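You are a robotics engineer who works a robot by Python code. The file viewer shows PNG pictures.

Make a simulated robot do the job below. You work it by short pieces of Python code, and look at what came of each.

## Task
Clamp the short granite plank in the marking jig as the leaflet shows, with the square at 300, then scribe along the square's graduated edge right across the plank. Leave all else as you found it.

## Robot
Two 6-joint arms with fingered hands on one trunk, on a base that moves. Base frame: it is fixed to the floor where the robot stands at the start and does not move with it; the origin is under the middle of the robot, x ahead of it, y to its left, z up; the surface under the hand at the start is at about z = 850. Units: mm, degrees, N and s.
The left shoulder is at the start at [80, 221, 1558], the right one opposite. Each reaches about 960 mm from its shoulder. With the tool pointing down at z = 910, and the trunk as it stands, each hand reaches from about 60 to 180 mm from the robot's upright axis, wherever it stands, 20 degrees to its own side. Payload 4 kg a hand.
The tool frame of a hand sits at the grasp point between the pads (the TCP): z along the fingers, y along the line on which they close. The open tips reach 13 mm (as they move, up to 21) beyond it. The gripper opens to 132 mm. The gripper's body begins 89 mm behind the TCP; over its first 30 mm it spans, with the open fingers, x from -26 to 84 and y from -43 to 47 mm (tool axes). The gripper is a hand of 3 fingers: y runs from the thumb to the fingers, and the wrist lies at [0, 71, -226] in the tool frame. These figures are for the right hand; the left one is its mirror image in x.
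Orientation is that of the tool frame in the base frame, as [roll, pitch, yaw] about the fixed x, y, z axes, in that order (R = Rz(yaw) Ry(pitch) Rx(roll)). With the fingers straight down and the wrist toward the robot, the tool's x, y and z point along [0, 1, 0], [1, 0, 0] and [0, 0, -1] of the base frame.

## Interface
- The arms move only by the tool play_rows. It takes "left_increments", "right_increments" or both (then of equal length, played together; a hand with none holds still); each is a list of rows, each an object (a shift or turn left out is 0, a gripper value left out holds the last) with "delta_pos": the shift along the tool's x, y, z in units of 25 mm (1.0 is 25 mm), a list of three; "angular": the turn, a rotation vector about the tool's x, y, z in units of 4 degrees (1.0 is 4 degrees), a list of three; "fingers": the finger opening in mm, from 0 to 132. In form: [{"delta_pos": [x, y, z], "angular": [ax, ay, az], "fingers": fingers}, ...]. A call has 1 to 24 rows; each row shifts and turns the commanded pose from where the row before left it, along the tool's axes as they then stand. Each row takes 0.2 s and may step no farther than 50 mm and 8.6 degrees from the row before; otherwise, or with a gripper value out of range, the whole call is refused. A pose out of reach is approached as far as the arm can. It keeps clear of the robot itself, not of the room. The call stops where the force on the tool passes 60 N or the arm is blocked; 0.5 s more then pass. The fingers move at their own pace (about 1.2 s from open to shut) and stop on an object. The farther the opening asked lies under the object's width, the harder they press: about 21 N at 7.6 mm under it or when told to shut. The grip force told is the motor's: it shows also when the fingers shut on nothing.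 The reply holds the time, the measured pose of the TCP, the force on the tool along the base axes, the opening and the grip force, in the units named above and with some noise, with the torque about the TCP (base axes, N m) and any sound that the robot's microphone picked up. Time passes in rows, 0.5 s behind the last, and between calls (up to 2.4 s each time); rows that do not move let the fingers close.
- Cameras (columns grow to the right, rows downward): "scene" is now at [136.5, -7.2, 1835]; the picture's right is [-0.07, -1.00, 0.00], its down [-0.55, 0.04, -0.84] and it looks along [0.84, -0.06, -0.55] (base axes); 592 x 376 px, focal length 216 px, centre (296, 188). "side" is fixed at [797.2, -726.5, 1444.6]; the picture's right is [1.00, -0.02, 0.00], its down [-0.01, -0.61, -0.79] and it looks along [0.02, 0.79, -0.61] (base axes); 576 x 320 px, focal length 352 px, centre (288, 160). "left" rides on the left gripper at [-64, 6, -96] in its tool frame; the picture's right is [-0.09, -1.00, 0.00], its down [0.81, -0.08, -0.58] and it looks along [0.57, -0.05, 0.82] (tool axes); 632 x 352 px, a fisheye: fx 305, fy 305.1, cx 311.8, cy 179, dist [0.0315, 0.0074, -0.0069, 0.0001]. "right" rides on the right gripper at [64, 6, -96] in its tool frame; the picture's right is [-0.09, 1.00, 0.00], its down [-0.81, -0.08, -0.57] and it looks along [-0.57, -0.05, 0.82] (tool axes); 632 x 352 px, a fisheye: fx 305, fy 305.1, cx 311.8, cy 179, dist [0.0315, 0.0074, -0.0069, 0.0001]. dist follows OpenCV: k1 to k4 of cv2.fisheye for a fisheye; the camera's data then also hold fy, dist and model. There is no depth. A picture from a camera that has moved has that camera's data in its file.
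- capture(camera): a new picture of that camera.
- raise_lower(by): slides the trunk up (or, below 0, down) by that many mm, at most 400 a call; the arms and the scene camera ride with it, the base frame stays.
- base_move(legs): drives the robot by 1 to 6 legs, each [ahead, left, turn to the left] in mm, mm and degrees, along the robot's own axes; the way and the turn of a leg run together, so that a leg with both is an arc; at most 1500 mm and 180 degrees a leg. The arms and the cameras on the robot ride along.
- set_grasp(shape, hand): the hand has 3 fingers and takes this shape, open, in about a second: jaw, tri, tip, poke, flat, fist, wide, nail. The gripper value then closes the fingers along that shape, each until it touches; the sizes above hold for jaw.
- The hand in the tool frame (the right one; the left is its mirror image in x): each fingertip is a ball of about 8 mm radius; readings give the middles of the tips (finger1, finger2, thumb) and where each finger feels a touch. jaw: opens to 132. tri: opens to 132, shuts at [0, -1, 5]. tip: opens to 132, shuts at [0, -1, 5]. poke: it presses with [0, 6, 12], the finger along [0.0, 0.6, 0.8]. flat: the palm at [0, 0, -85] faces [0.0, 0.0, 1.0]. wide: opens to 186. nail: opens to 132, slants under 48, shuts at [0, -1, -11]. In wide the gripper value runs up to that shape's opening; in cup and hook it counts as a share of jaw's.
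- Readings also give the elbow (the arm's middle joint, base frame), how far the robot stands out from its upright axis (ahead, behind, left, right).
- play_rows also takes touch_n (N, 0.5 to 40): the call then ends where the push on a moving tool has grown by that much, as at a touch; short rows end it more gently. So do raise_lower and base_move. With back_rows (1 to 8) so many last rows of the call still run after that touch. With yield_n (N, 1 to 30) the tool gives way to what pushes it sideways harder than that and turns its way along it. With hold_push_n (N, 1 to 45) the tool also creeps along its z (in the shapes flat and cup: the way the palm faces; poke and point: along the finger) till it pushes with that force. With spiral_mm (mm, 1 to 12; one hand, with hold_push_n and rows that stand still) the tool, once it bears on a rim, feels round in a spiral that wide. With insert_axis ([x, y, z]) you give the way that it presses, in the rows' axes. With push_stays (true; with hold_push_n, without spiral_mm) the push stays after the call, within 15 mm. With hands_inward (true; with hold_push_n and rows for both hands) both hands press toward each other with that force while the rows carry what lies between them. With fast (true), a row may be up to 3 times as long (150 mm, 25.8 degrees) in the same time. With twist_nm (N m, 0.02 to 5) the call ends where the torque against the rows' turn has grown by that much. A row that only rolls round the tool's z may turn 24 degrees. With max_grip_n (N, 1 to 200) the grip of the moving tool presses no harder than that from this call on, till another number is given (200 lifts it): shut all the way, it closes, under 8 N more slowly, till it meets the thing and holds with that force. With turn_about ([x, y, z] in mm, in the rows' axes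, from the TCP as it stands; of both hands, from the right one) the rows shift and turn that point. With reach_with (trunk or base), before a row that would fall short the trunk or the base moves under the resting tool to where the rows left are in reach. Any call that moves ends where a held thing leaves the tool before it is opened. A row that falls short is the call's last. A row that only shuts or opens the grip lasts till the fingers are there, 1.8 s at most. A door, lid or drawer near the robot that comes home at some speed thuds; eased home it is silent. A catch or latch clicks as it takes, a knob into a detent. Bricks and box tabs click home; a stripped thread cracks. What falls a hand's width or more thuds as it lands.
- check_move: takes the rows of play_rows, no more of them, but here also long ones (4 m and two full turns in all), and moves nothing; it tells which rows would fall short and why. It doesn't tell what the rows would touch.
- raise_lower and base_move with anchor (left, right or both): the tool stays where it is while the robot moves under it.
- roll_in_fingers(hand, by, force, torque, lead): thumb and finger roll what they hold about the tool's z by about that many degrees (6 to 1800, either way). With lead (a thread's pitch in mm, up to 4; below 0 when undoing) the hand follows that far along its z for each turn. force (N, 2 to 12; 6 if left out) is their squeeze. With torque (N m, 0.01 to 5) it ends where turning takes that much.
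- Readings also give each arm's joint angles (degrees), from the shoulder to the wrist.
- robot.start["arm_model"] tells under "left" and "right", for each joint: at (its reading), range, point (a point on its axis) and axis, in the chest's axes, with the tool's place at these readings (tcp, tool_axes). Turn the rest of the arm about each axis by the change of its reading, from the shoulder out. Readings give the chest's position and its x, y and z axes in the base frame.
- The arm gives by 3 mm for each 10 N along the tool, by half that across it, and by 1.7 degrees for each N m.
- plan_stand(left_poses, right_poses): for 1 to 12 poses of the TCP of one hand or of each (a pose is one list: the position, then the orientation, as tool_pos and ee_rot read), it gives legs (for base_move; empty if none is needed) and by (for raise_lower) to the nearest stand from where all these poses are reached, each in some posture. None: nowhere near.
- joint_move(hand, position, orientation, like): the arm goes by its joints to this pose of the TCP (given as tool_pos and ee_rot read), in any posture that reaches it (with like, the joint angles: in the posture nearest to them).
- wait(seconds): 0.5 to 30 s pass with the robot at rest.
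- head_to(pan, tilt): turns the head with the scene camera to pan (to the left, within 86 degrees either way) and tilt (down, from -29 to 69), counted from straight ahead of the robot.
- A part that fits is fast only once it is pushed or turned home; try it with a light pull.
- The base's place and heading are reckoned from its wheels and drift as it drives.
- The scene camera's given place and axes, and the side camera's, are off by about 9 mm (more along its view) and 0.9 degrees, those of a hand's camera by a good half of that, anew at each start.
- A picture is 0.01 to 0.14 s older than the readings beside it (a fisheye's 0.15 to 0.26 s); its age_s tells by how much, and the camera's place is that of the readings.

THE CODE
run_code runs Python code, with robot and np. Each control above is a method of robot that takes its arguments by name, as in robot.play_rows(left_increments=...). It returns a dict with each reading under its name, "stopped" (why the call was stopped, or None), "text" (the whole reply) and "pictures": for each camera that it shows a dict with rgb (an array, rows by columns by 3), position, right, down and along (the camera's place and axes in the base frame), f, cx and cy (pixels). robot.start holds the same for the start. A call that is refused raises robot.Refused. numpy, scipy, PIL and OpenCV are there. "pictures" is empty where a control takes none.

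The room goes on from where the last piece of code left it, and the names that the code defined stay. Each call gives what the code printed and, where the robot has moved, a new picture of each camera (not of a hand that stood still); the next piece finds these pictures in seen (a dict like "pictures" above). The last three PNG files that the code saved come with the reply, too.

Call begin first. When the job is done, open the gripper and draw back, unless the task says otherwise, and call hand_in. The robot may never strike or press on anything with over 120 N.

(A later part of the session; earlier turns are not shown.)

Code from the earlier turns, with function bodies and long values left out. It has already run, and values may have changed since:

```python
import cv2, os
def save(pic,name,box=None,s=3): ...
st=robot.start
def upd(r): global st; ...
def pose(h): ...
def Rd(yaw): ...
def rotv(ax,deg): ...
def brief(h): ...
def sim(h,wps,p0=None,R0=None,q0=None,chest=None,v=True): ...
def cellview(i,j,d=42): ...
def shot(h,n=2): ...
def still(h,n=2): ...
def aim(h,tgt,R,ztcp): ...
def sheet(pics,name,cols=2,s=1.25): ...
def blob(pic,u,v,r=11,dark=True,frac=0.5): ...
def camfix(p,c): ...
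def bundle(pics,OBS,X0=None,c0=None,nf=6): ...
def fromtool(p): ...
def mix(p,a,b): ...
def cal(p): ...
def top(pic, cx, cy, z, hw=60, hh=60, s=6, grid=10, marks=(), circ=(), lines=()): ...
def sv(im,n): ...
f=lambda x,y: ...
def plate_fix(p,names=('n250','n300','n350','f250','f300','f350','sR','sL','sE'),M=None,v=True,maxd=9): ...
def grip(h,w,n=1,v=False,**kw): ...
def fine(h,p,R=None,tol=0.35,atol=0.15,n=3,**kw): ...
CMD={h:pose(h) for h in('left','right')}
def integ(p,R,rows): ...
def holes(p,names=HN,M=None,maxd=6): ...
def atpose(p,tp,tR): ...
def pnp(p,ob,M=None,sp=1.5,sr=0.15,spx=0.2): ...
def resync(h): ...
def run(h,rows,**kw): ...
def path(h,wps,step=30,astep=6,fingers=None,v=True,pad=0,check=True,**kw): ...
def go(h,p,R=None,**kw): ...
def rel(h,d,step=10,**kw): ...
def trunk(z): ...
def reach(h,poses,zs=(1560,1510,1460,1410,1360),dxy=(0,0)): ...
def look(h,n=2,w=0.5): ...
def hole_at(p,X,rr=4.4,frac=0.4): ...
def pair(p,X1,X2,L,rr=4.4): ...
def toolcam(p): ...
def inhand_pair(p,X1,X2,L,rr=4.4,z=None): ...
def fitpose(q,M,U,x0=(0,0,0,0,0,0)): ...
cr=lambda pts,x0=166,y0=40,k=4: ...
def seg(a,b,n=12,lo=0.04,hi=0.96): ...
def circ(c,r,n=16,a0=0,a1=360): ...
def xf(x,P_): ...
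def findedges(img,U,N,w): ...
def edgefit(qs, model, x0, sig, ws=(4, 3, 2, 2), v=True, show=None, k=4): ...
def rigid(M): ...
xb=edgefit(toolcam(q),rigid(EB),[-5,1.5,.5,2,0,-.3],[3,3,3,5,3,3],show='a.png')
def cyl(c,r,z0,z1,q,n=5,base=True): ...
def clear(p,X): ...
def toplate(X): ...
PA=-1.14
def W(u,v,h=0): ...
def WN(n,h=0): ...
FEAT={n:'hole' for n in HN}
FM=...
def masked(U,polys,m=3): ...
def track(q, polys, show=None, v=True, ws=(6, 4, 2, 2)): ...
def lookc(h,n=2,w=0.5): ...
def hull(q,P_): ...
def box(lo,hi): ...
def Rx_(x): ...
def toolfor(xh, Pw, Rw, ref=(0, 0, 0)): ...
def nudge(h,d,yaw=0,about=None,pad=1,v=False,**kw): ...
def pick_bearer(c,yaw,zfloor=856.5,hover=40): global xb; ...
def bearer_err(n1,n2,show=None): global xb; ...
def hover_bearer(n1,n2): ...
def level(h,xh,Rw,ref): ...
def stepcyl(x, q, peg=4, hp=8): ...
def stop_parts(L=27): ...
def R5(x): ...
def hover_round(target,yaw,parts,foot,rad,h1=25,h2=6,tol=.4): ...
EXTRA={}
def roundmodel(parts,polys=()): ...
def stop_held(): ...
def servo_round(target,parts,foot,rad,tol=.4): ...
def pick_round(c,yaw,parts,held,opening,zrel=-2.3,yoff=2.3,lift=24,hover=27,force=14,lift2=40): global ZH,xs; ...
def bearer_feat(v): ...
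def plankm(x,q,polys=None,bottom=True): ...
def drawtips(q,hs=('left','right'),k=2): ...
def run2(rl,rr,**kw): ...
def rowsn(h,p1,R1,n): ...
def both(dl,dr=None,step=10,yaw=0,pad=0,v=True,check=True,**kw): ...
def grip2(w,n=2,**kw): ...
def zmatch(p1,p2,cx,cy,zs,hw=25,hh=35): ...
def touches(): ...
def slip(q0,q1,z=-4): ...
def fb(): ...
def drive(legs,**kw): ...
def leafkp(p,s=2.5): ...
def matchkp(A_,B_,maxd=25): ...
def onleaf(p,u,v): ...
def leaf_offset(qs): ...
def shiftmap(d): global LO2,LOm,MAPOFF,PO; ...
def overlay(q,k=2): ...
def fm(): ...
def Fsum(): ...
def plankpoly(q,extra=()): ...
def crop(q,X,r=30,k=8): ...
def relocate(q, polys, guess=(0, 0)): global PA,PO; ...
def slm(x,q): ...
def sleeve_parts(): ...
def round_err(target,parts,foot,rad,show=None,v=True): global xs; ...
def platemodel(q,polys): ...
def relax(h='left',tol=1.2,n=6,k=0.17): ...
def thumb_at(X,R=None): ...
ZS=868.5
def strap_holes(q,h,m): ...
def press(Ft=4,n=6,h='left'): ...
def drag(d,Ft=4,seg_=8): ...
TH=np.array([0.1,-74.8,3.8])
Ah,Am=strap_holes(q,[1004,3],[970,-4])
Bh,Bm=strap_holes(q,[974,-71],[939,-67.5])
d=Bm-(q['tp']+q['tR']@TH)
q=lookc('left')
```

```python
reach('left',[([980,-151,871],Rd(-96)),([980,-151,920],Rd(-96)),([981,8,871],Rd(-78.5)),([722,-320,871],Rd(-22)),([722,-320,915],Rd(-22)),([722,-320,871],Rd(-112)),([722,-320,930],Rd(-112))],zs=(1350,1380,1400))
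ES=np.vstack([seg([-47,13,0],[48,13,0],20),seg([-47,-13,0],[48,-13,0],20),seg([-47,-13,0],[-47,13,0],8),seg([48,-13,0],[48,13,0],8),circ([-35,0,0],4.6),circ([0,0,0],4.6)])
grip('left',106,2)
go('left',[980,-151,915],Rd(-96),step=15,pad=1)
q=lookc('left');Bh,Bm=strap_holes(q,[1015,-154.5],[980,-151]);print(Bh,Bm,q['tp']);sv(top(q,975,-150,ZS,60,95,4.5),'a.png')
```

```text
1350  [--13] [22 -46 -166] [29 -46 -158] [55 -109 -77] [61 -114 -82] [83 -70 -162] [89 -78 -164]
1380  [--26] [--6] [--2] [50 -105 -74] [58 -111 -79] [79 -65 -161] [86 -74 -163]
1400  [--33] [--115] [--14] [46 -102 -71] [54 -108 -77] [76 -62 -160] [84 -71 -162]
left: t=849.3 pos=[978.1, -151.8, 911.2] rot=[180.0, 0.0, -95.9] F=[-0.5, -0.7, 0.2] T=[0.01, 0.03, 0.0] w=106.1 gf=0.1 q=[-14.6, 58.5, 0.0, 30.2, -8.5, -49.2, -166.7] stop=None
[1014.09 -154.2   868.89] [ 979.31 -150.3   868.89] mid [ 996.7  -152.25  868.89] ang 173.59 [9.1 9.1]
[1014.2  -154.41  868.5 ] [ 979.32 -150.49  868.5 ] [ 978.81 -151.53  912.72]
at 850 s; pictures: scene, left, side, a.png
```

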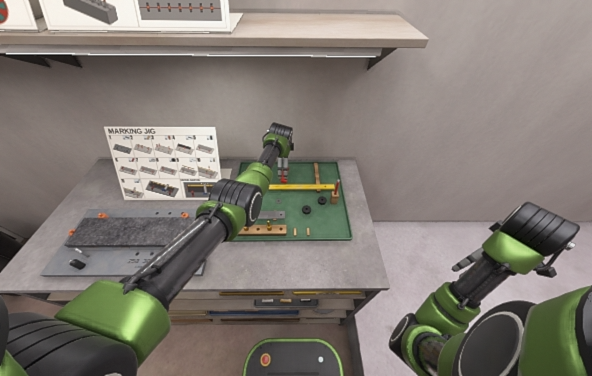

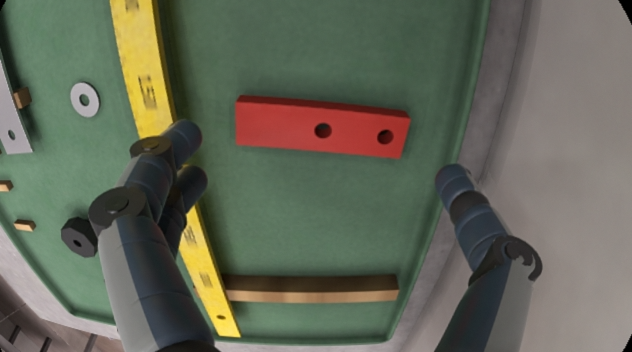

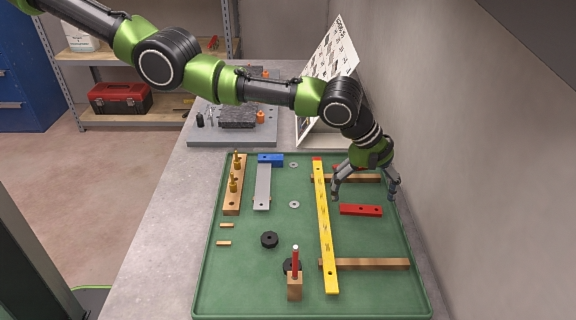

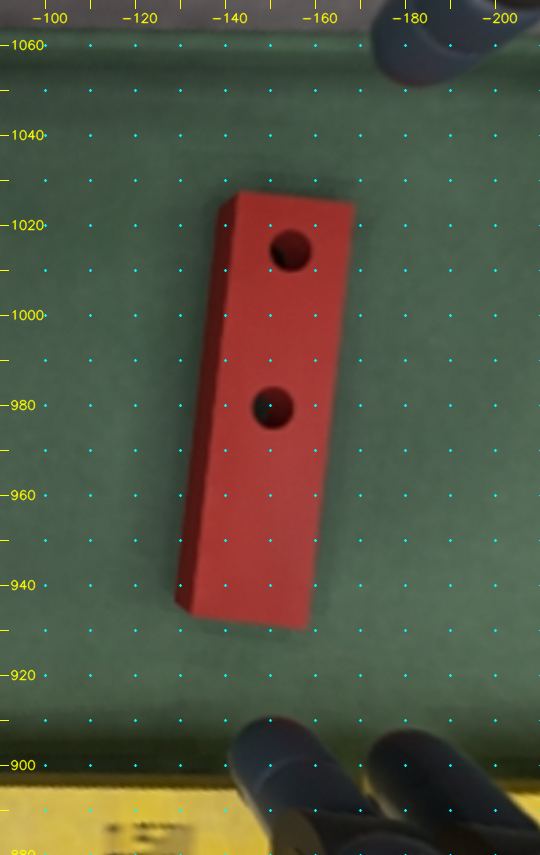

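```python
import inspect
print(ES.shape, ES[:,:3].min(0),ES[:,:3].max(0), ZS, FEAT.keys() if isinstance(FEAT,dict) else FEAT, EXTRA if not isinstance(EXTRA,dict) else EXTRA.keys())
q=lookc('left');sv(cv2.resize(q['rgb'],None,fx=2,fy=2,interpolation=cv2.INTER_CUBIC),'a.png')
```

```text
(88, 6) [-47. -13.   0.] [48. 13.  0.] 868.5 dict_keys(['n250', 'n300', 'n350', 'f250', 'f300', 'f350', 'studL', 'studR']) dict_keys(['slL', 'slR'])
at 850 s; pictures: scene, side, a.png
```

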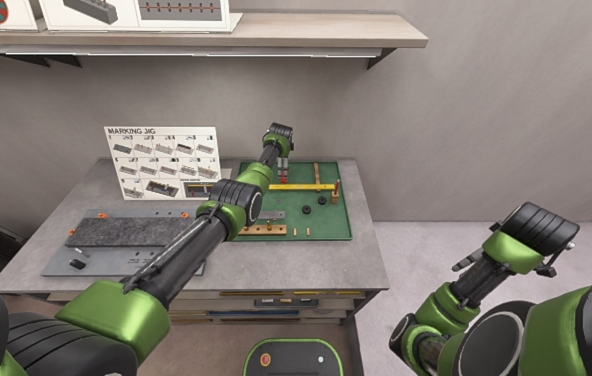

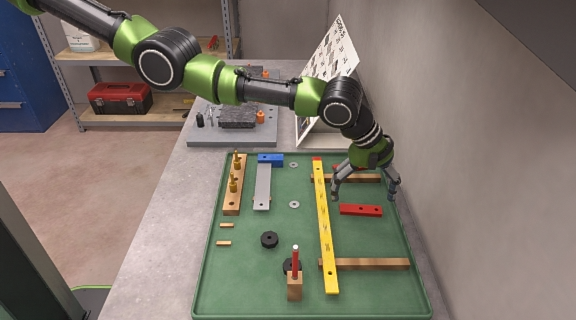

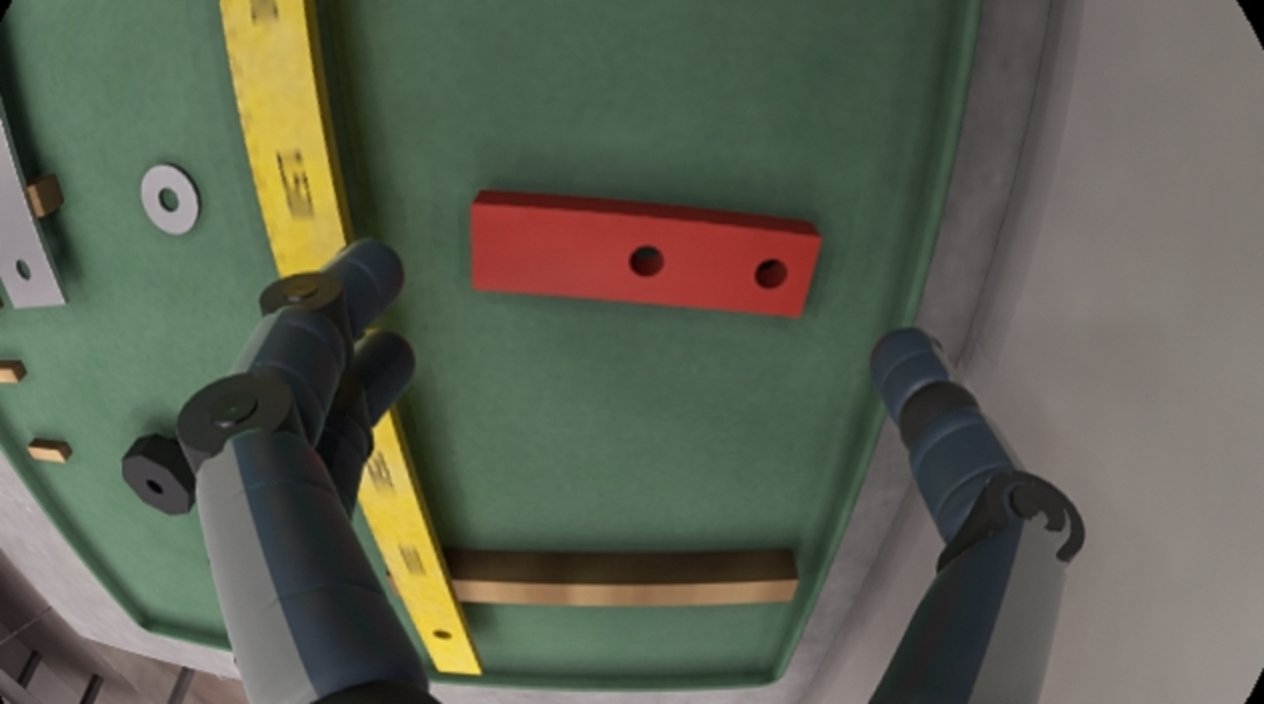

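```python
rel('left',[0,0,35],v=False)
trunk(1315)
print(st['right_tool_pos'],st['left_tool_pos'],st['left_joint angles'])
sim('left',[((979.3,-151,900),Rd(-96.4)),((979.3,-151,870),None)])
go('left',(979.3,-151,895),Rd(-96.4),step=8)
q=lookc('left')
hh,mm=strap_holes(q,(1014.2,-154.4),(979.3,-150.5));print(hh,mm)
sv(drawtips(q,('left',)),'a.png');print(st['left_fingertips'],st['chest position'])
```

```text
trunk [168.1, -179.3, 1318.4] None
[488.7, -681.6, 999.8] [978.2, -153.7, 913.4] [-14.7, 57.5, 0.0, 37.7, -7.9, -55.6, -167.7]
[ 979.3 -151.   900. ] err 0.0 [ -14.33   58.62    0.     32.97   -7.4   -52.24 -168.36]
[ 979.3 -151.   870. ] err 0.1 [ -14.33   61.06    0.     23.02   -8.31  -44.79 -166.99]
left: t=854.0 pos=[978.9, -151.4, 894.4] rot=[179.8, 0.0, -96.3] F=[0.1, 1.2, 1.1] T=[-0.01, -0.03, -0.02] w=106.1 gf=0.1 q=[-14.4, 58.0, 0.0, 33.6, -7.6, -52.1, -168.1] stop=None
[1013.48 -155.6   867.67] [ 978.7  -151.73  867.67] mid [ 996.09 -153.66  867.67] ang 173.66 [9.1 9. ]
[1013.24 -155.1   868.5 ] [ 978.67 -151.26  868.5 ]
[[-11.5, 61.0, 4.8], [12.5, 61.6, 5.7], [-0.6, -62.4, 3.3]] [168.5, -179.5, 1318.4]
at 854 s; pictures: scene, right, left, side, a.png
```

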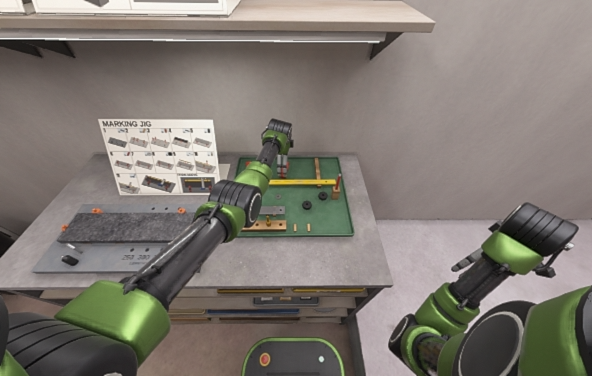

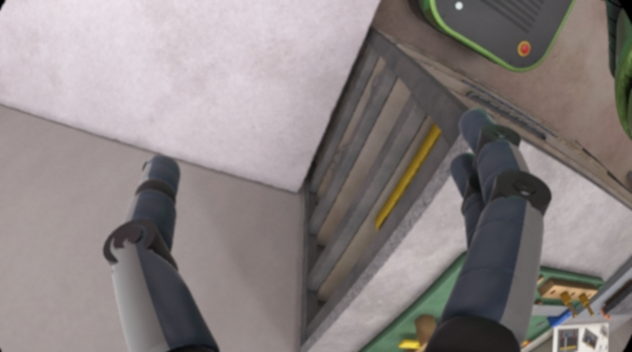

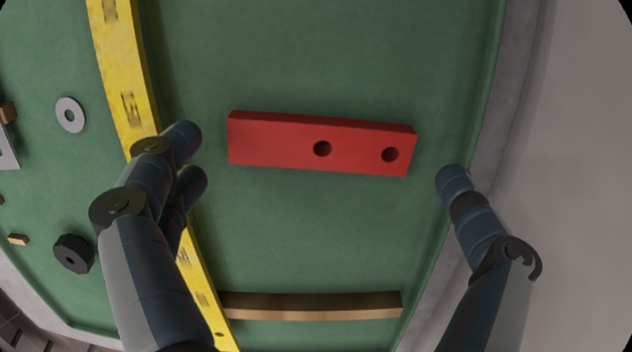

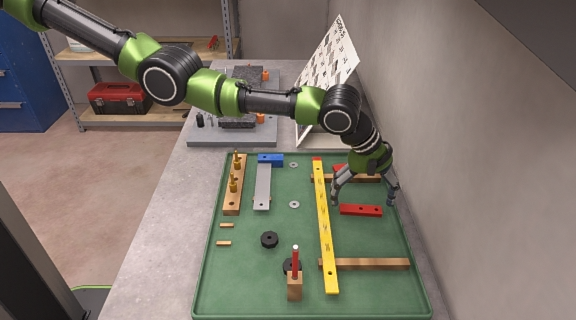

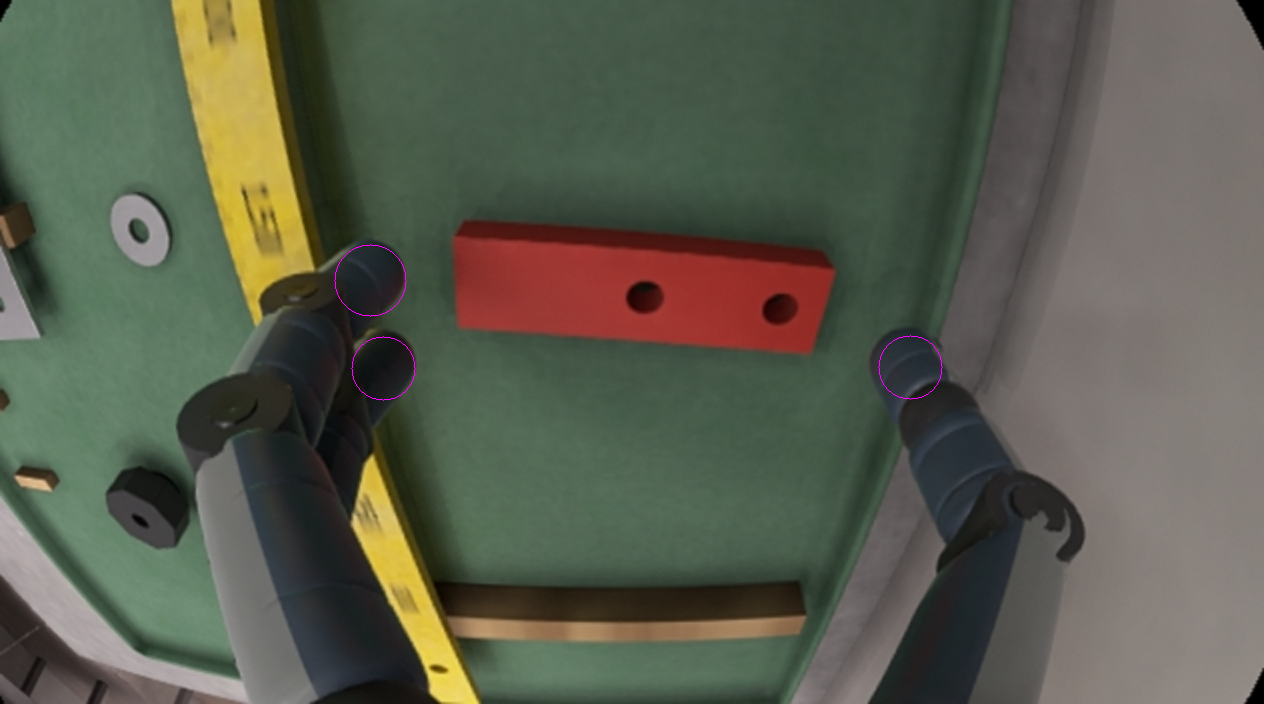

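```python
nudge('left',[-1.0,0,0])
r=rel('left',[0,0,-16],step=2,touch_n=3)
if not r['stopped']: r=rel('left',[0,0,-12],step=1.2,touch_n=3)
q=lookc('left');print(st['left_mean force'],st['left_fingertips'],[ (k,st[k]) for k in st if 'touch' in k])
x=edgefit(toolcam(q),rigid(ES),[0,0,2,0,0,90],[3,3,3,1,1,3],ws=(6,4,2,2),show='a.png')
```

```text
left: t=857.1 pos=[980.1, -150.4, 880.1] rot=[179.8, 0.0, -96.3] F=[0.4, 0.4, -0.3] T=[-0.01, -0.02, 0.03] w=106.1 gf=0.0 q=[-14.4, 58.7, 0.0, 29.6, -8.0, -48.9, -167.6] stop=None
left: t=859.9 pos=[980.6, -150.0, 869.2] rot=[179.7, 0.0, -96.3] F=[0.7, 0.0, 1.7] T=[0.01, 0.1, -0.01] w=106.0 gf=0.1 q=[-14.4, 60.8, 0.0, 23.7, -8.4, -45.2, -166.9] stop=stopped in row 10 (left hand): the force on the tool changed by as much as was asked; the commanded pose now lies on the row's line, as far along as the tool got
[-0.21, 0.37, 1.25] [[-11.5, 61.0, 4.8], [11.6, 60.4, 5.4], [-0.6, -62.4, 3.3]] [('left_touch', [[-10.5, 65.0, 13.0], [12.4, 64.8, 12.9], None])]
fit [ 0.28  0.63  1.27  0.44 -0.08 89.89] n 88 med 0.06 sd [0.06 0.04 0.08 0.19 0.17 0.11]
at 860 s; pictures: scene, left, side, a.png
```

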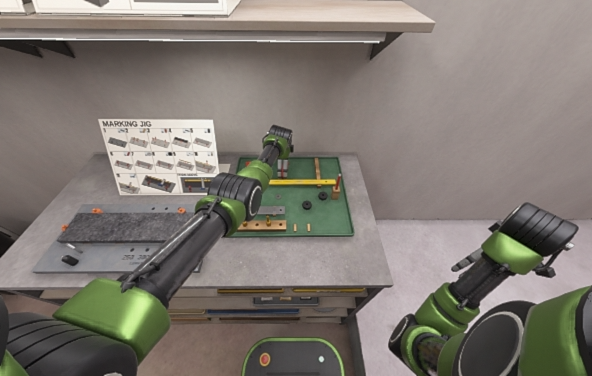

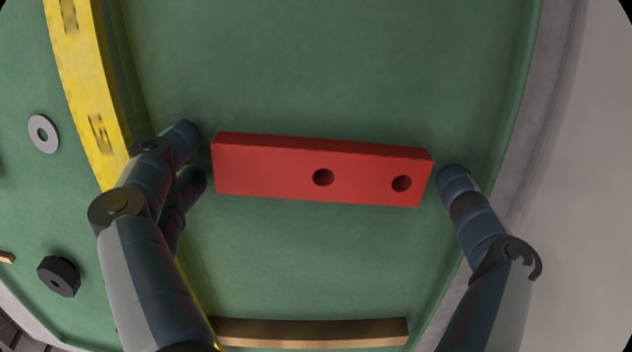

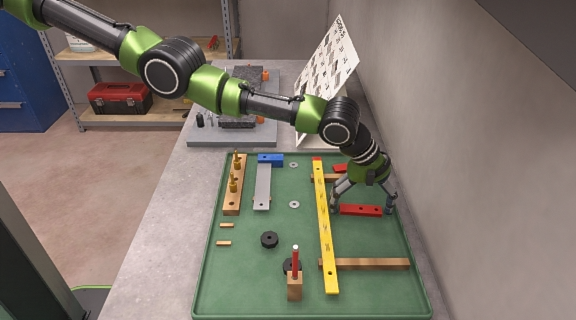

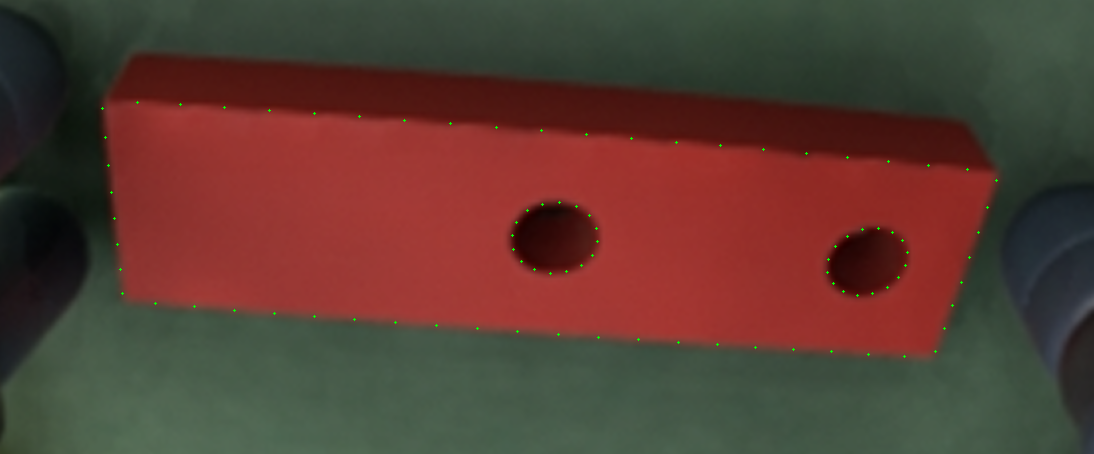

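```python
grip('left',85,4,v=True,max_grip_n=12)
print(st['left_touch'])
rel('left',[0,0,8],step=2,v=False)
q=lookc('left',w=1)
x=edgefit(toolcam(q),rigid(ES),x,[3,3,3,3,3,3],ws=(6,4,2,2),show='a.png');print(brief('left'),st['left_touch'])
```

```text
left: t=861.9 pos=[980.6, -150.2, 869.5] rot=[179.8, 0.0, -96.3] F=[-0.6, -0.5, 1.7] T=[0.03, 0.12, -0.03] w=89.0 gf=10.8 q=[-14.4, 60.9, 0.0, 23.6, -8.4, -45.2, -166.8] stop=None [[-12.0, 54.7, 4.7], [11.5, 54.0, 4.6], [0.4, -53.2, 3.7]]
[[-11.3, 50.0, 5.8], [12.0, 50.2, 7.3], [0.0, -46.4, 3.9]]
fit [ 0.44  0.96  2.02  0.68 -0.44 89.98] n 88 med 0.11 sd [0.11 0.05 0.16 0.26 0.2  0.15]
left: t=864.5 pos=[979.1, -152.3, 877.3] rot=[-180.0, 0.0, -96.4] F=[-0.5, 0.2, -1.0] T=[0.01, -0.01, -0.02] w=89.5 gf=11.7 q=[-14.4, 58.9, 0.0, 28.8, -8.1, -48.2, -167.4] stop=None [[-12.3, 48.2, 5.2], [12.2, 48.9, 5.0], [-1.0, -47.1, 4.1]]
at 865 s; pictures: scene, left, side, a.png
```

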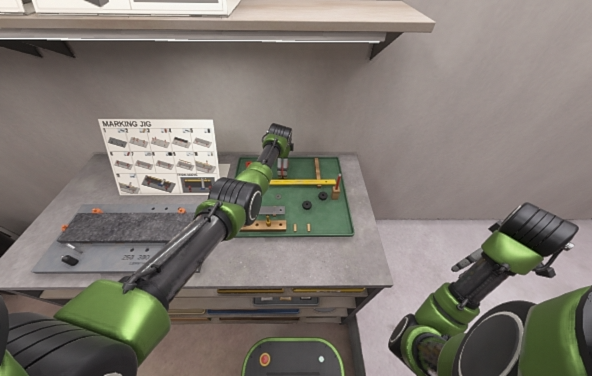

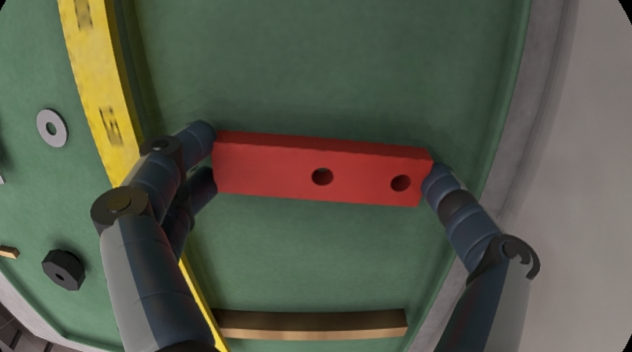

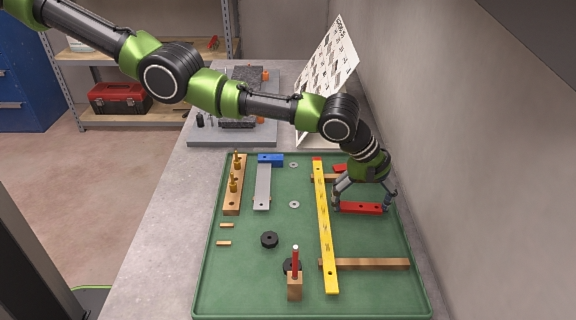

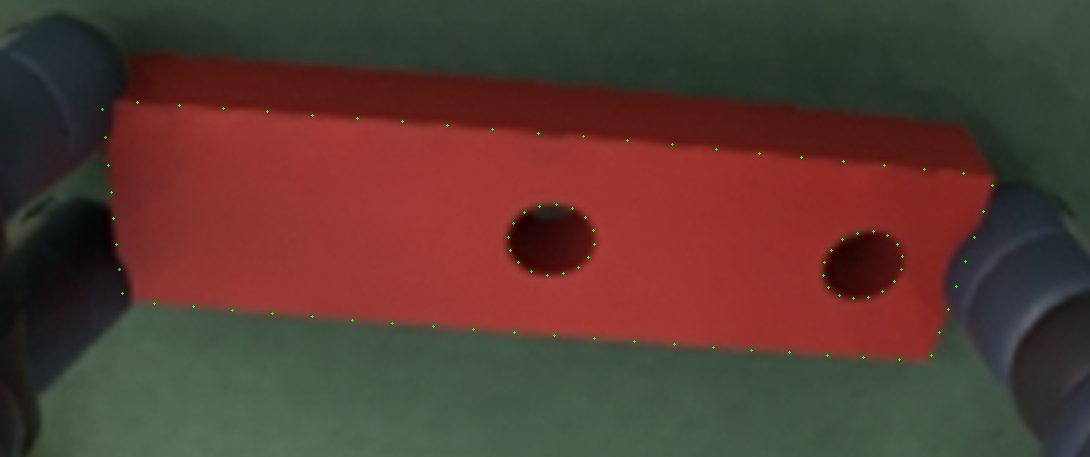

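```python
xe=x.copy()
rel('left',[0,0,38],step=6,v=False)
go('left',(840,-185,912),Rd(-75),step=18,astep=4)
trunk(1365)
wps=[((790,-220,920),Rd(-50)),((718,-322,905),Rd(-22))]
sim('left',wps)
path('left',wps,step=18,astep=4)
q=lookc('left')
x=edgefit(toolcam(q),rigid(ES),xe,[3,3,3,3,3,3],ws=(6,4,2,2))
sv(top(q,735,-320,856.5,hw=130,hh=110,s=4),'a.png')
```

```text
left: t=869.4 pos=[841.7, -185.4, 912.2] rot=[-179.8, -0.1, -74.8] F=[0.6, 0.9, -0.5] T=[-0.04, -0.01, -0.04] w=89.7 gf=12.0 q=[-23.9, 35.0, 0.0, 79.4, -24.8, -82.2, -143.5] stop=None
trunk [169.2, -178.0, 1364.3] None
[ 790. -220.  920.] err 0.0 [ -31.18   33.19    0.     75.9   -37.82  -93.9  -115.47]
[ 718. -322.  905.] err 0.1 [ -43.1    40.22    0.     61.11  -40.13 -113.    -80.03]
left: t=873.8 pos=[715.9, -324.8, 905.1] rot=[-179.8, 0.4, -22.0] F=[0.1, -0.5, -0.8] T=[0.03, -0.01, -0.02] w=89.2 gf=11.7 q=[-43.3, 40.2, 0.0, 61.2, -40.3, -113.3, -80.1] stop=None
fit [ 0.46  0.95  2.1   0.19 -0.67 90.18] n 88 med 0.16 sd [0.1  0.06 0.15 0.26 0.22 0.16]
at 874 s; pictures: scene, right, left, side, a.png
```

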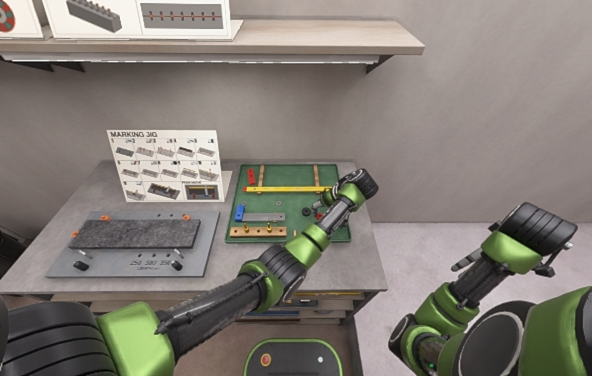

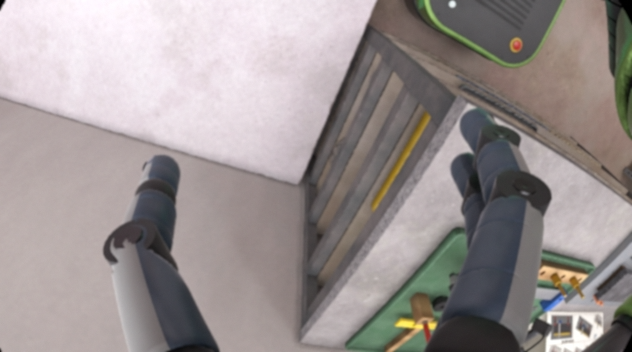

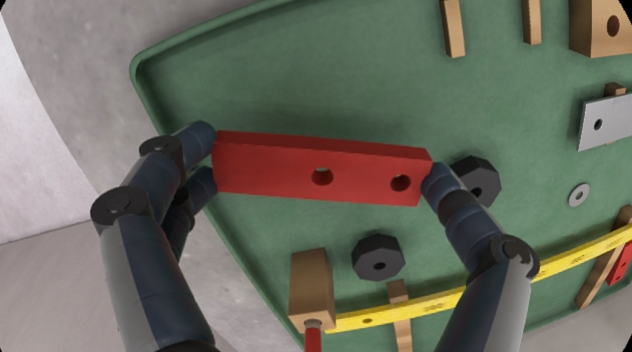

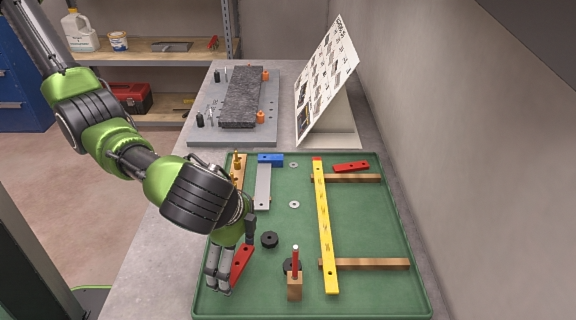

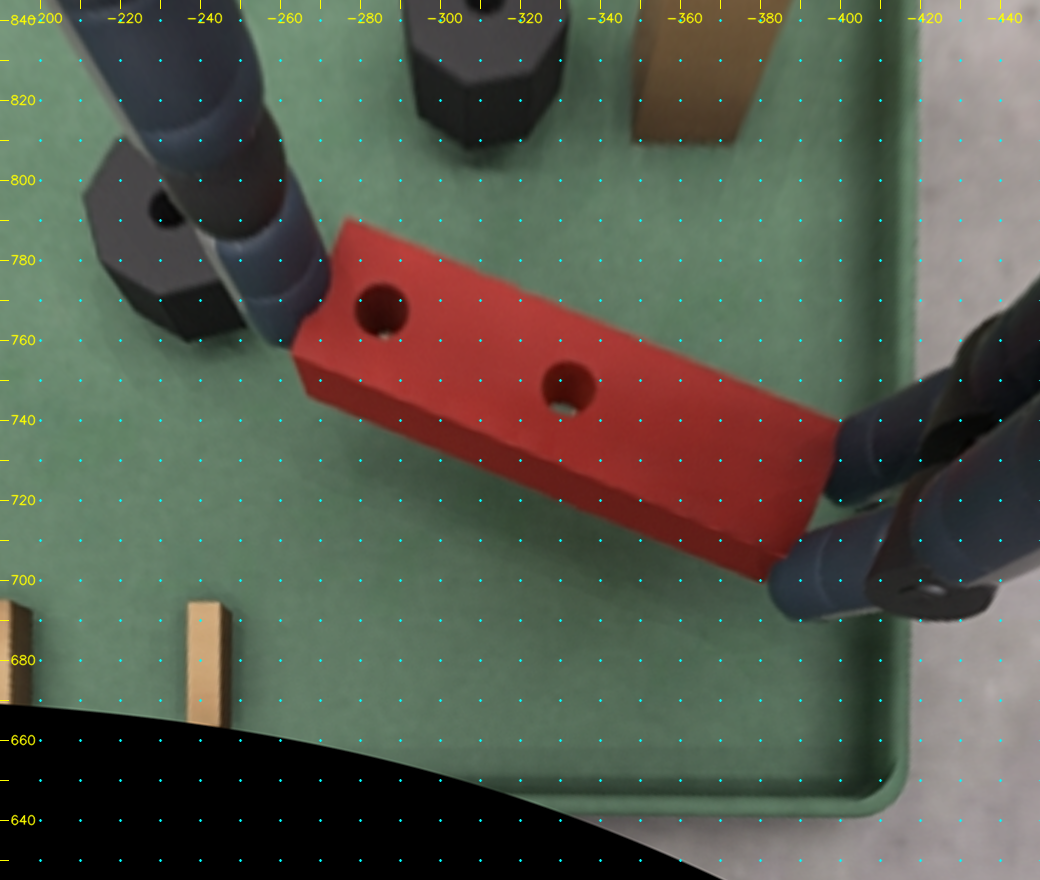

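```python
go('left',(718,-318,880),Rd(-22),step=5,v=False)
r=rel('left',[0,0,-14],step=1.2,touch_n=3)
assert r['stopped']
grip('left',106,4,v=True)
rel('left',[0,0,35],step=5,v=False)
grip('left',46,2)
wps=[((718,-318,905),Rd(-67)),((721,-310,905),Rd(-112))]
sim('left',wps)
path('left',wps,astep=6)
q=lookc('left')
sv(top(q,735,-320,868.5,hw=100,hh=80,s=5),'a.png')
```

```text
left: t=878.8 pos=[718.3, -319.1, 871.2] rot=[179.8, -0.2, -22.1] F=[-0.6, -0.1, -0.3] T=[0.0, 0.0, 0.0] w=89.2 gf=12.0 q=[-42.7, 39.0, 0.0, 57.4, -38.9, -108.6, -76.8] stop=stopped in row 12 (left hand): the force on the tool changed by as much as was asked; the commanded pose now lies on the row's line, as far along as the tool got
left: t=880.6 pos=[718.2, -319.0, 871.2] rot=[179.9, -0.2, -22.0] F=[-0.2, -0.3, 0.9] T=[-0.01, 0.01, 0.02] w=105.4 gf=0.0 q=[-42.7, 39.1, 0.0, 57.3, -39.0, -108.6, -76.7] stop=None [[-12.5, 61.5, 5.3], [11.6, 60.8, 4.3], [0.7, -62.0, 3.5]]
[ 718. -318.  905.] err 0.0 [ -42.68   29.76    0.     79.14  -36.15  -90.58 -119.46]
[ 721. -310.  905.] err 0.0 [ -37.5    23.69    0.     88.88  -11.02  -74.09 -163.89]
left: t=887.9 pos=[721.8, -309.3, 901.6] rot=[179.9, -0.1, -111.8] F=[-0.2, 0.8, 0.4] T=[0.01, 0.03, -0.02] w=45.0 gf=0.1 q=[-37.3, 23.8, 0.0, 88.3, -10.9, -73.4, -163.8] stop=None
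at 888 s; pictures: scene, left, side, a.png
```

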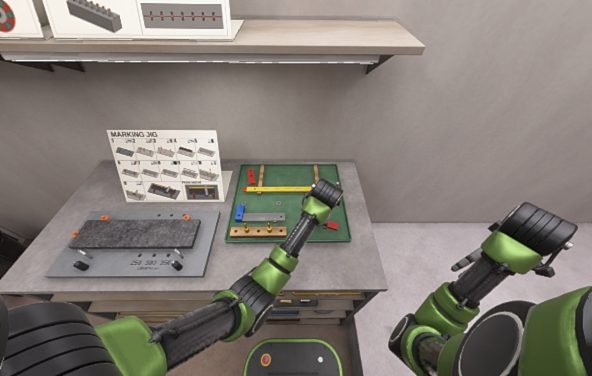

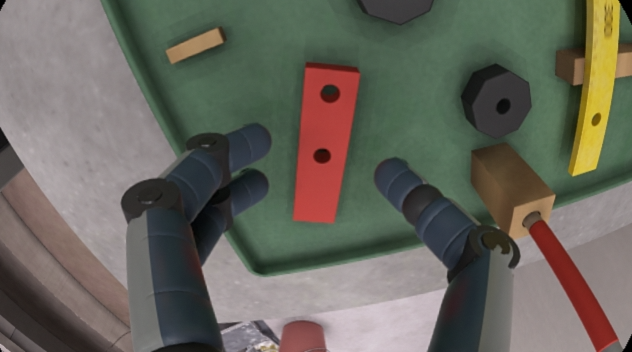

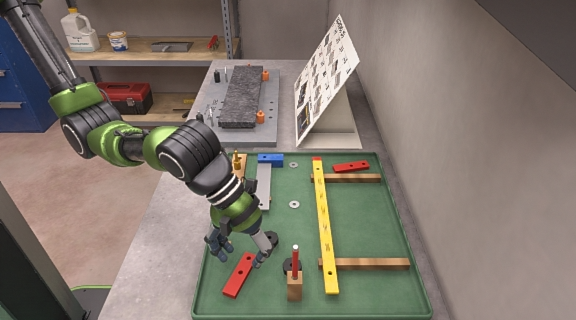

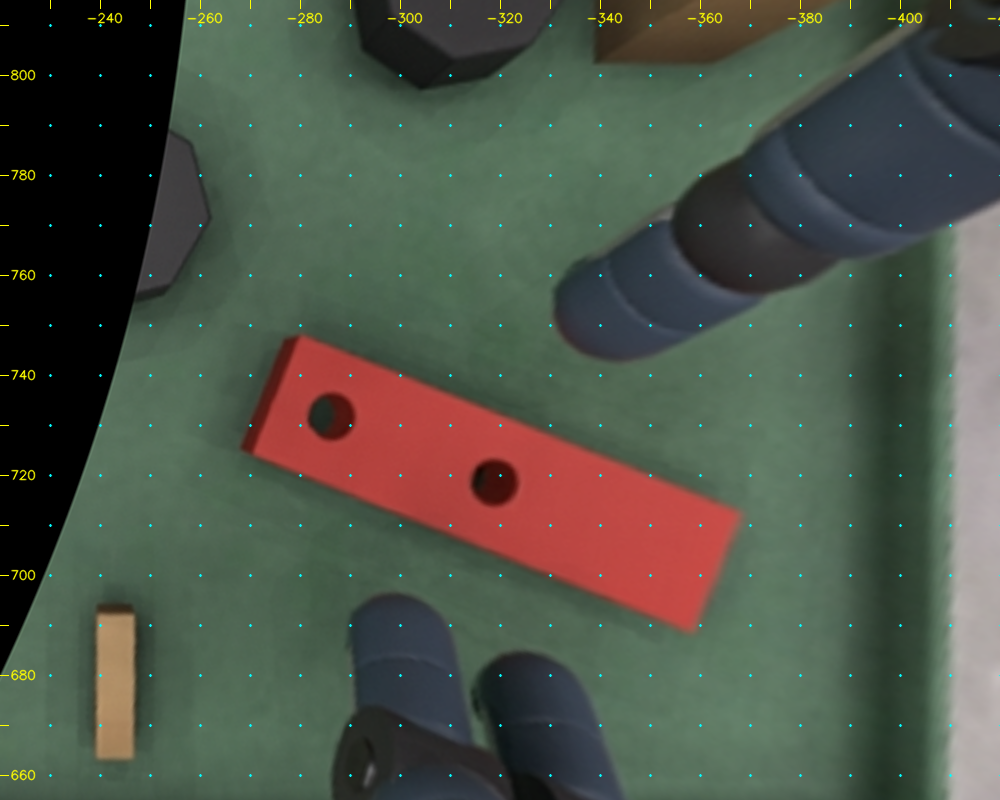

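```python
def pick_strap2(mid):
    global xb
    q=lookc('left');t=q['tR'].T@(np.r_[mid[:2],868.5]-q['tp'])
    x=edgefit(toolcam(q),rigid(ES),[*t,0,0,0],[3,3,2,.5,.5,3],ws=(8,5,3,2))
    nudge('left',CMD['left'][1]@np.array([x[0]-4,x[1]-1.0,0]),-x[5])
    rel('left',[0,0,-(x[2]-10)],step=4,v=False,pad=1)
    q=lookc('left');x=edgefit(toolcam(q),rigid(ES),[4,1,10,0,0,0],[3,3,2,.5,.5,3],ws=(6,4,2,2))
    nudge('left',CMD['left'][1]@np.array([x[0]-4,x[1]-1.0,0])*.8,-x[5]*.8)
    r=rel('left',[0,0,-13],step=1.3,touch_n=3);assert r['stopped']
    rel('left',[0,0,1.0],v=False,pad=1)
    grip('left',0,3,v=True,max_grip_n=16);print(st['left_touch'])
    rel('left',[0,0,8],step=2,v=False)
    q=lookc('left',w=1.5);xb=edgefit(toolcam(q),rigid(ES),[4,1,2,0,0,0],[3,3,2,2,2,3],ws=(6,4,2,2),show='a.png');print(brief('left'))
pick_strap2((718.5,-319))
```

```text
fit [ 9.69 -0.95 35.14 -0.04  0.14  0.19] n 88 med 0.08 sd [0.11 0.03 0.22 0.39 0.17 0.06]
fit [ 3.44  0.79  9.11 -0.1   0.13  0.18] n 88 med 0.10 sd [0.08 0.03 0.16 0.36 0.13 0.05]
left: t=894.5 pos=[722.0, -316.2, 869.9] rot=[179.8, -0.2, -112.3] F=[0.1, 0.4, 0.6] T=[0.01, -0.03, 0.0] w=46.2 gf=0.0 q=[-37.9, 23.2, 0.0, 83.7, -11.2, -68.5, -162.7] stop=stopped in row 8 (left hand): the force on the tool changed by as much as was asked; the commanded pose now lies on the row's line, as far along as the tool got
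left: t=896.9 pos=[721.7, -314.7, 871.9] rot=[179.8, -0.2, -112.3] F=[-0.6, -0.2, -0.4] T=[0.01, 0.02, 0.02] w=22.9 gf=16.2 q=[-37.9, 23.2, 0.0, 83.9, -11.2, -68.7, -162.8] stop=None [[-12.5, 18.4, 5.0], [11.7, 18.7, 5.3], [0.5, -19.1, 3.0]]
[[-11.8, 14.4, 4.0], [10.3, 13.4, 5.1], [0.0, -11.6, 3.6]]
fit [ 3.4   0.85  3.87  1.54  0.1  -0.29] n 88 med 0.11 sd [0.09 0.03 0.16 0.49 0.14 0.05]
left: t=899.7 pos=[721.6, -317.4, 879.8] rot=[179.8, -0.2, -112.3] F=[-0.9, 0.6, -1.0] T=[-0.02, 0.0, 0.0] w=22.5 gf=15.7 q=[-37.9, 23.5, 0.0, 84.7, -11.2, -69.7, -162.9] stop=None
at 900 s; pictures: scene, left, side, a.png
```

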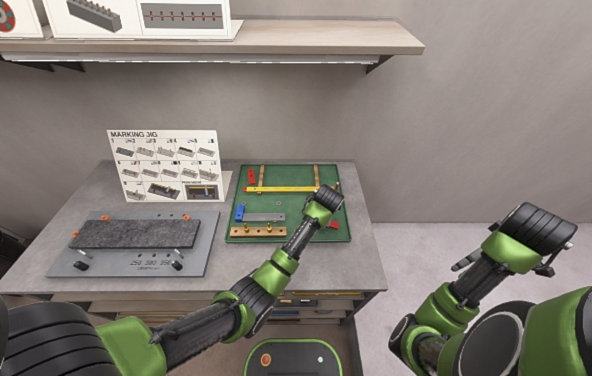

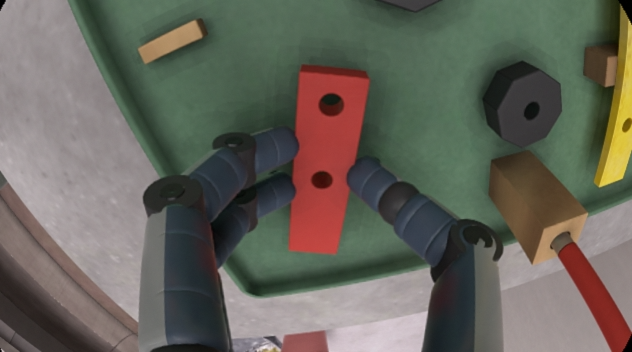

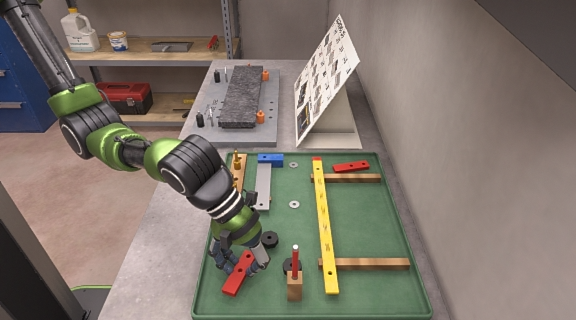

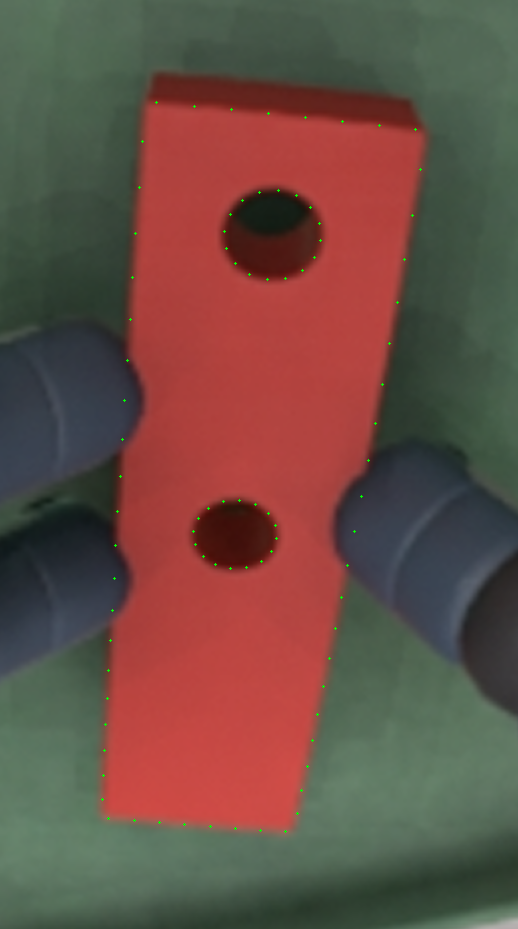

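```python
r=rel('left',[0,0,-12],step=1.2,touch_n=2.5);assert r['stopped']
grip('left',36,3)
r=rel('left',[0,0,-5],step=1.0,touch_n=3)
upd(robot.wait(seconds=.5));print(st['left_mean force'])
q=lookc('left');x=edgefit(toolcam(q),rigid(ES),[4,1,2,0,0,0],[3,3,2,2,2,3],ws=(6,4,2,2))
grip('left',0,3,v=True,max_grip_n=16);print(st['left_touch'])
rel('left',[0,0,8],step=2,v=False)
q=lookc('left',w=1.5);xb=edgefit(toolcam(q),rigid(ES),[4,1,2,0,0,0],[3,3,2,2,2,3],ws=(6,4,2,2),show='a.png');print(brief('left'),st['left_touch'],st['left_fingertips'])
```

```text
left: t=902.3 pos=[720.9, -317.4, 871.0] rot=[179.8, -0.2, -112.3] F=[0.7, -0.1, -0.3] T=[-0.02, 0.0, 0.0] w=22.8 gf=16.0 q=[-37.9, 23.2, 0.0, 83.8, -11.2, -68.6, -162.7] stop=stopped in row 10 (left hand): the force on the tool changed by as much as was asked; the commanded pose now lies on the row's line, as far along as the tool got
left: t=905.2 pos=[721.5, -316.9, 870.7] rot=[179.8, -0.2, -112.3] F=[-0.4, 0.8, 1.5] T=[0.02, 0.0, 0.02] w=37.0 gf=0.0 q=[-37.8, 23.3, 0.0, 83.6, -11.2, -68.4, -162.7] stop=stopped in row 4 (left hand): the force on the tool changed by as much as was asked; the commanded pose now lies on the row's line, as far along as the tool got
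[-0.18, 0.34, 1.56]
fit [ 3.94  1.75  3.32 -0.25  0.2  -0.24] n 88 med 0.13 sd [0.09 0.03 0.16 0.48 0.14 0.05]
left: t=907.8 pos=[722.0, -316.6, 870.5] rot=[179.8, -0.2, -112.3] F=[-0.1, -0.8, 0.2] T=[-0.03, 0.0, -0.03] w=23.2 gf=15.2 q=[-37.8, 23.4, 0.0, 83.4, -11.2, -68.3, -162.8] stop=None [[-12.2, 19.3, 4.6], [11.9, 19.4, 4.6], [0.1, -18.2, 3.8]]
[[-11.7, 14.6, 5.1], [10.8, 14.7, 5.2], [-0.4, -11.7, 3.0]]
fit [ 4.27  1.37  2.58  2.17  0.34 -0.52] n 88 med 0.10 sd [0.09 0.03 0.16 0.5  0.13 0.05]
left: t=910.6 pos=[721.5, -316.1, 878.1] rot=[179.8, -0.2, -112.3] F=[0.4, -0.6, -1.2] T=[0.01, -0.01, -0.02] w=23.1 gf=16.2 q=[-37.9, 23.5, 0.0, 84.7, -11.2, -69.7, -163.0] stop=None [[-12.6, 14.2, 4.8], [11.1, 14.4, 5.5], [0.5, -12.4, 2.8]] [[-12.2, 19.3, 4.6], [11.9, 19.4, 4.6], [0.1, -18.2, 3.8]]
at 911 s; pictures: scene, side, a.png
```

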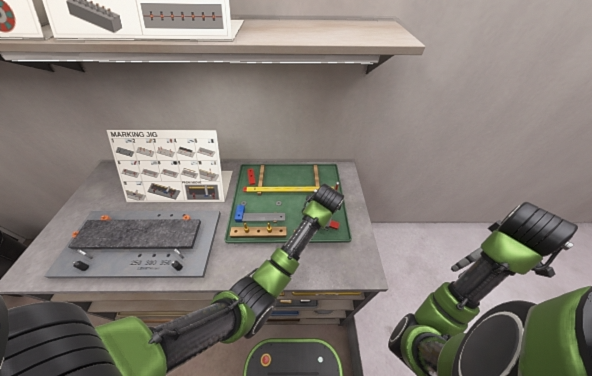

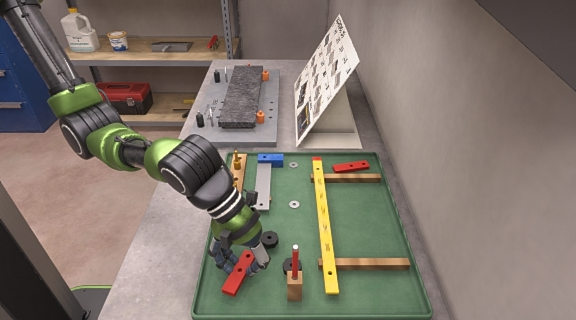

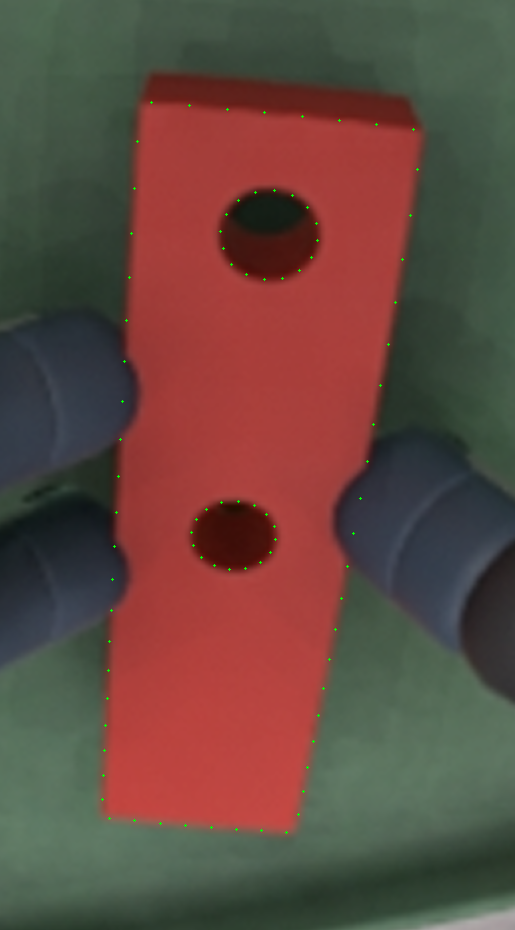

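```python
q=lookc('left',w=3);xb=edgefit(toolcam(q),rigid(ES),xb,[3,3,2,2,2,3],ws=(4,2,2))
print(WN('studL'),WN('studR'))
reach('left',[(WN('studL',52),Rd(PA)),(WN('studL',100),Rd(PA)),(WN('studR',52),Rd(PA)),(WN('studR',100),Rd(PA)),((700,-200,965),Rd(-80)),((620,0,975),Rd(-50))],zs=(1500,1450,1400,1365))
```

```text
fit [ 4.28  1.13  2.67  1.59  0.06 -0.36] n 88 med 0.13 sd [0.09 0.03 0.16 0.48 0.13 0.05]
[590.36 517.44 871.3 ] [584.74 201.39 871.3 ]
1500  [69 -62 -134] [76 -69 -138] [105 -88 -109] [112 -94 -114] [91 -75 -136] [115 -85 -128]
1450  [77 -70 -138] [83 -76 -142] [113 -95 -114] [119 -101 -119] [98 -82 -139] [122 -92 -133]
1400  [83 -77 -142] [88 -83 -145] [119 -101 -119] [124 -108 -125] [103 -89 -143] [127 -100 -138]
1365  [87 -81 -144] [91 -87 -147] [123 -106 -123] [127 -113 -129] [106 -93 -145] [130 -105 -141]
at 914 s; pictures: scene, side
```

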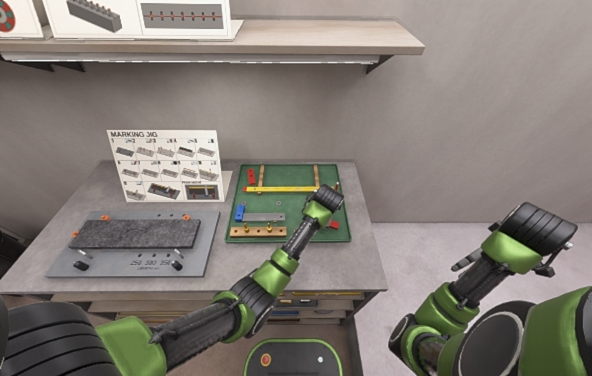

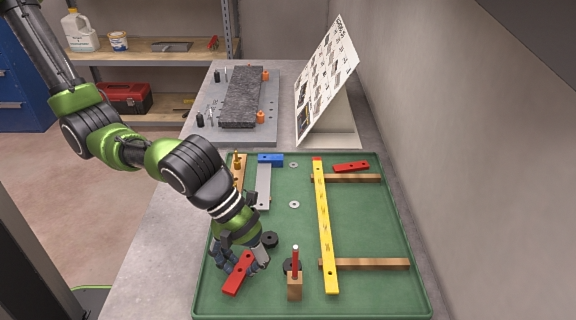

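```python
rel('left',[0,0,15],step=5,v=False)
trunk(1450)
path('left',[((640,-100,978),Rd(-70)),((600,200,975),Rd(-30)),(W(-12,212.8-30,100),Rd(PA))],step=25,astep=4)
go('left',W(-12,212.8-30,88),Rd(PA),step=6,v=False)
q=lookc('left');xb=edgefit(toolcam(q),rigid(ES),xb,[3,3,2,2,2,3],ws=(4,2,2))
def spoly(q):return hull(toolcam(q),xf(xb,box([-47.5,-13.5,0],[48.5,13.5,12])))
q0=track(q,FM+[spoly(q)],show='a.png')
```

```text
trunk [168.3, -180.9, 1449.9] None
left: t=925.5 pos=[585.9, 486.5, 973.0] rot=[-180.0, 0.2, -1.0] F=[-0.4, -0.8, 0.0] T=[0.02, 0.0, 0.03] w=24.1 gf=16.2 q=[49.5, 20.6, 0.0, 90.5, -25.3, -79.6, -141.7] stop=None
fit [ 4.24  0.11  2.2  -1.3  -0.65 -0.15] n 88 med 0.14 sd [0.1  0.03 0.18 0.53 0.14 0.05]
track ['n250', 'n300', 'n350', 'studL', 'slL'] d [-1.27  0.56 -0.01] [-0.09 -0.07  0.07]
at 927 s; pictures: scene, right, left, side, a.png
```

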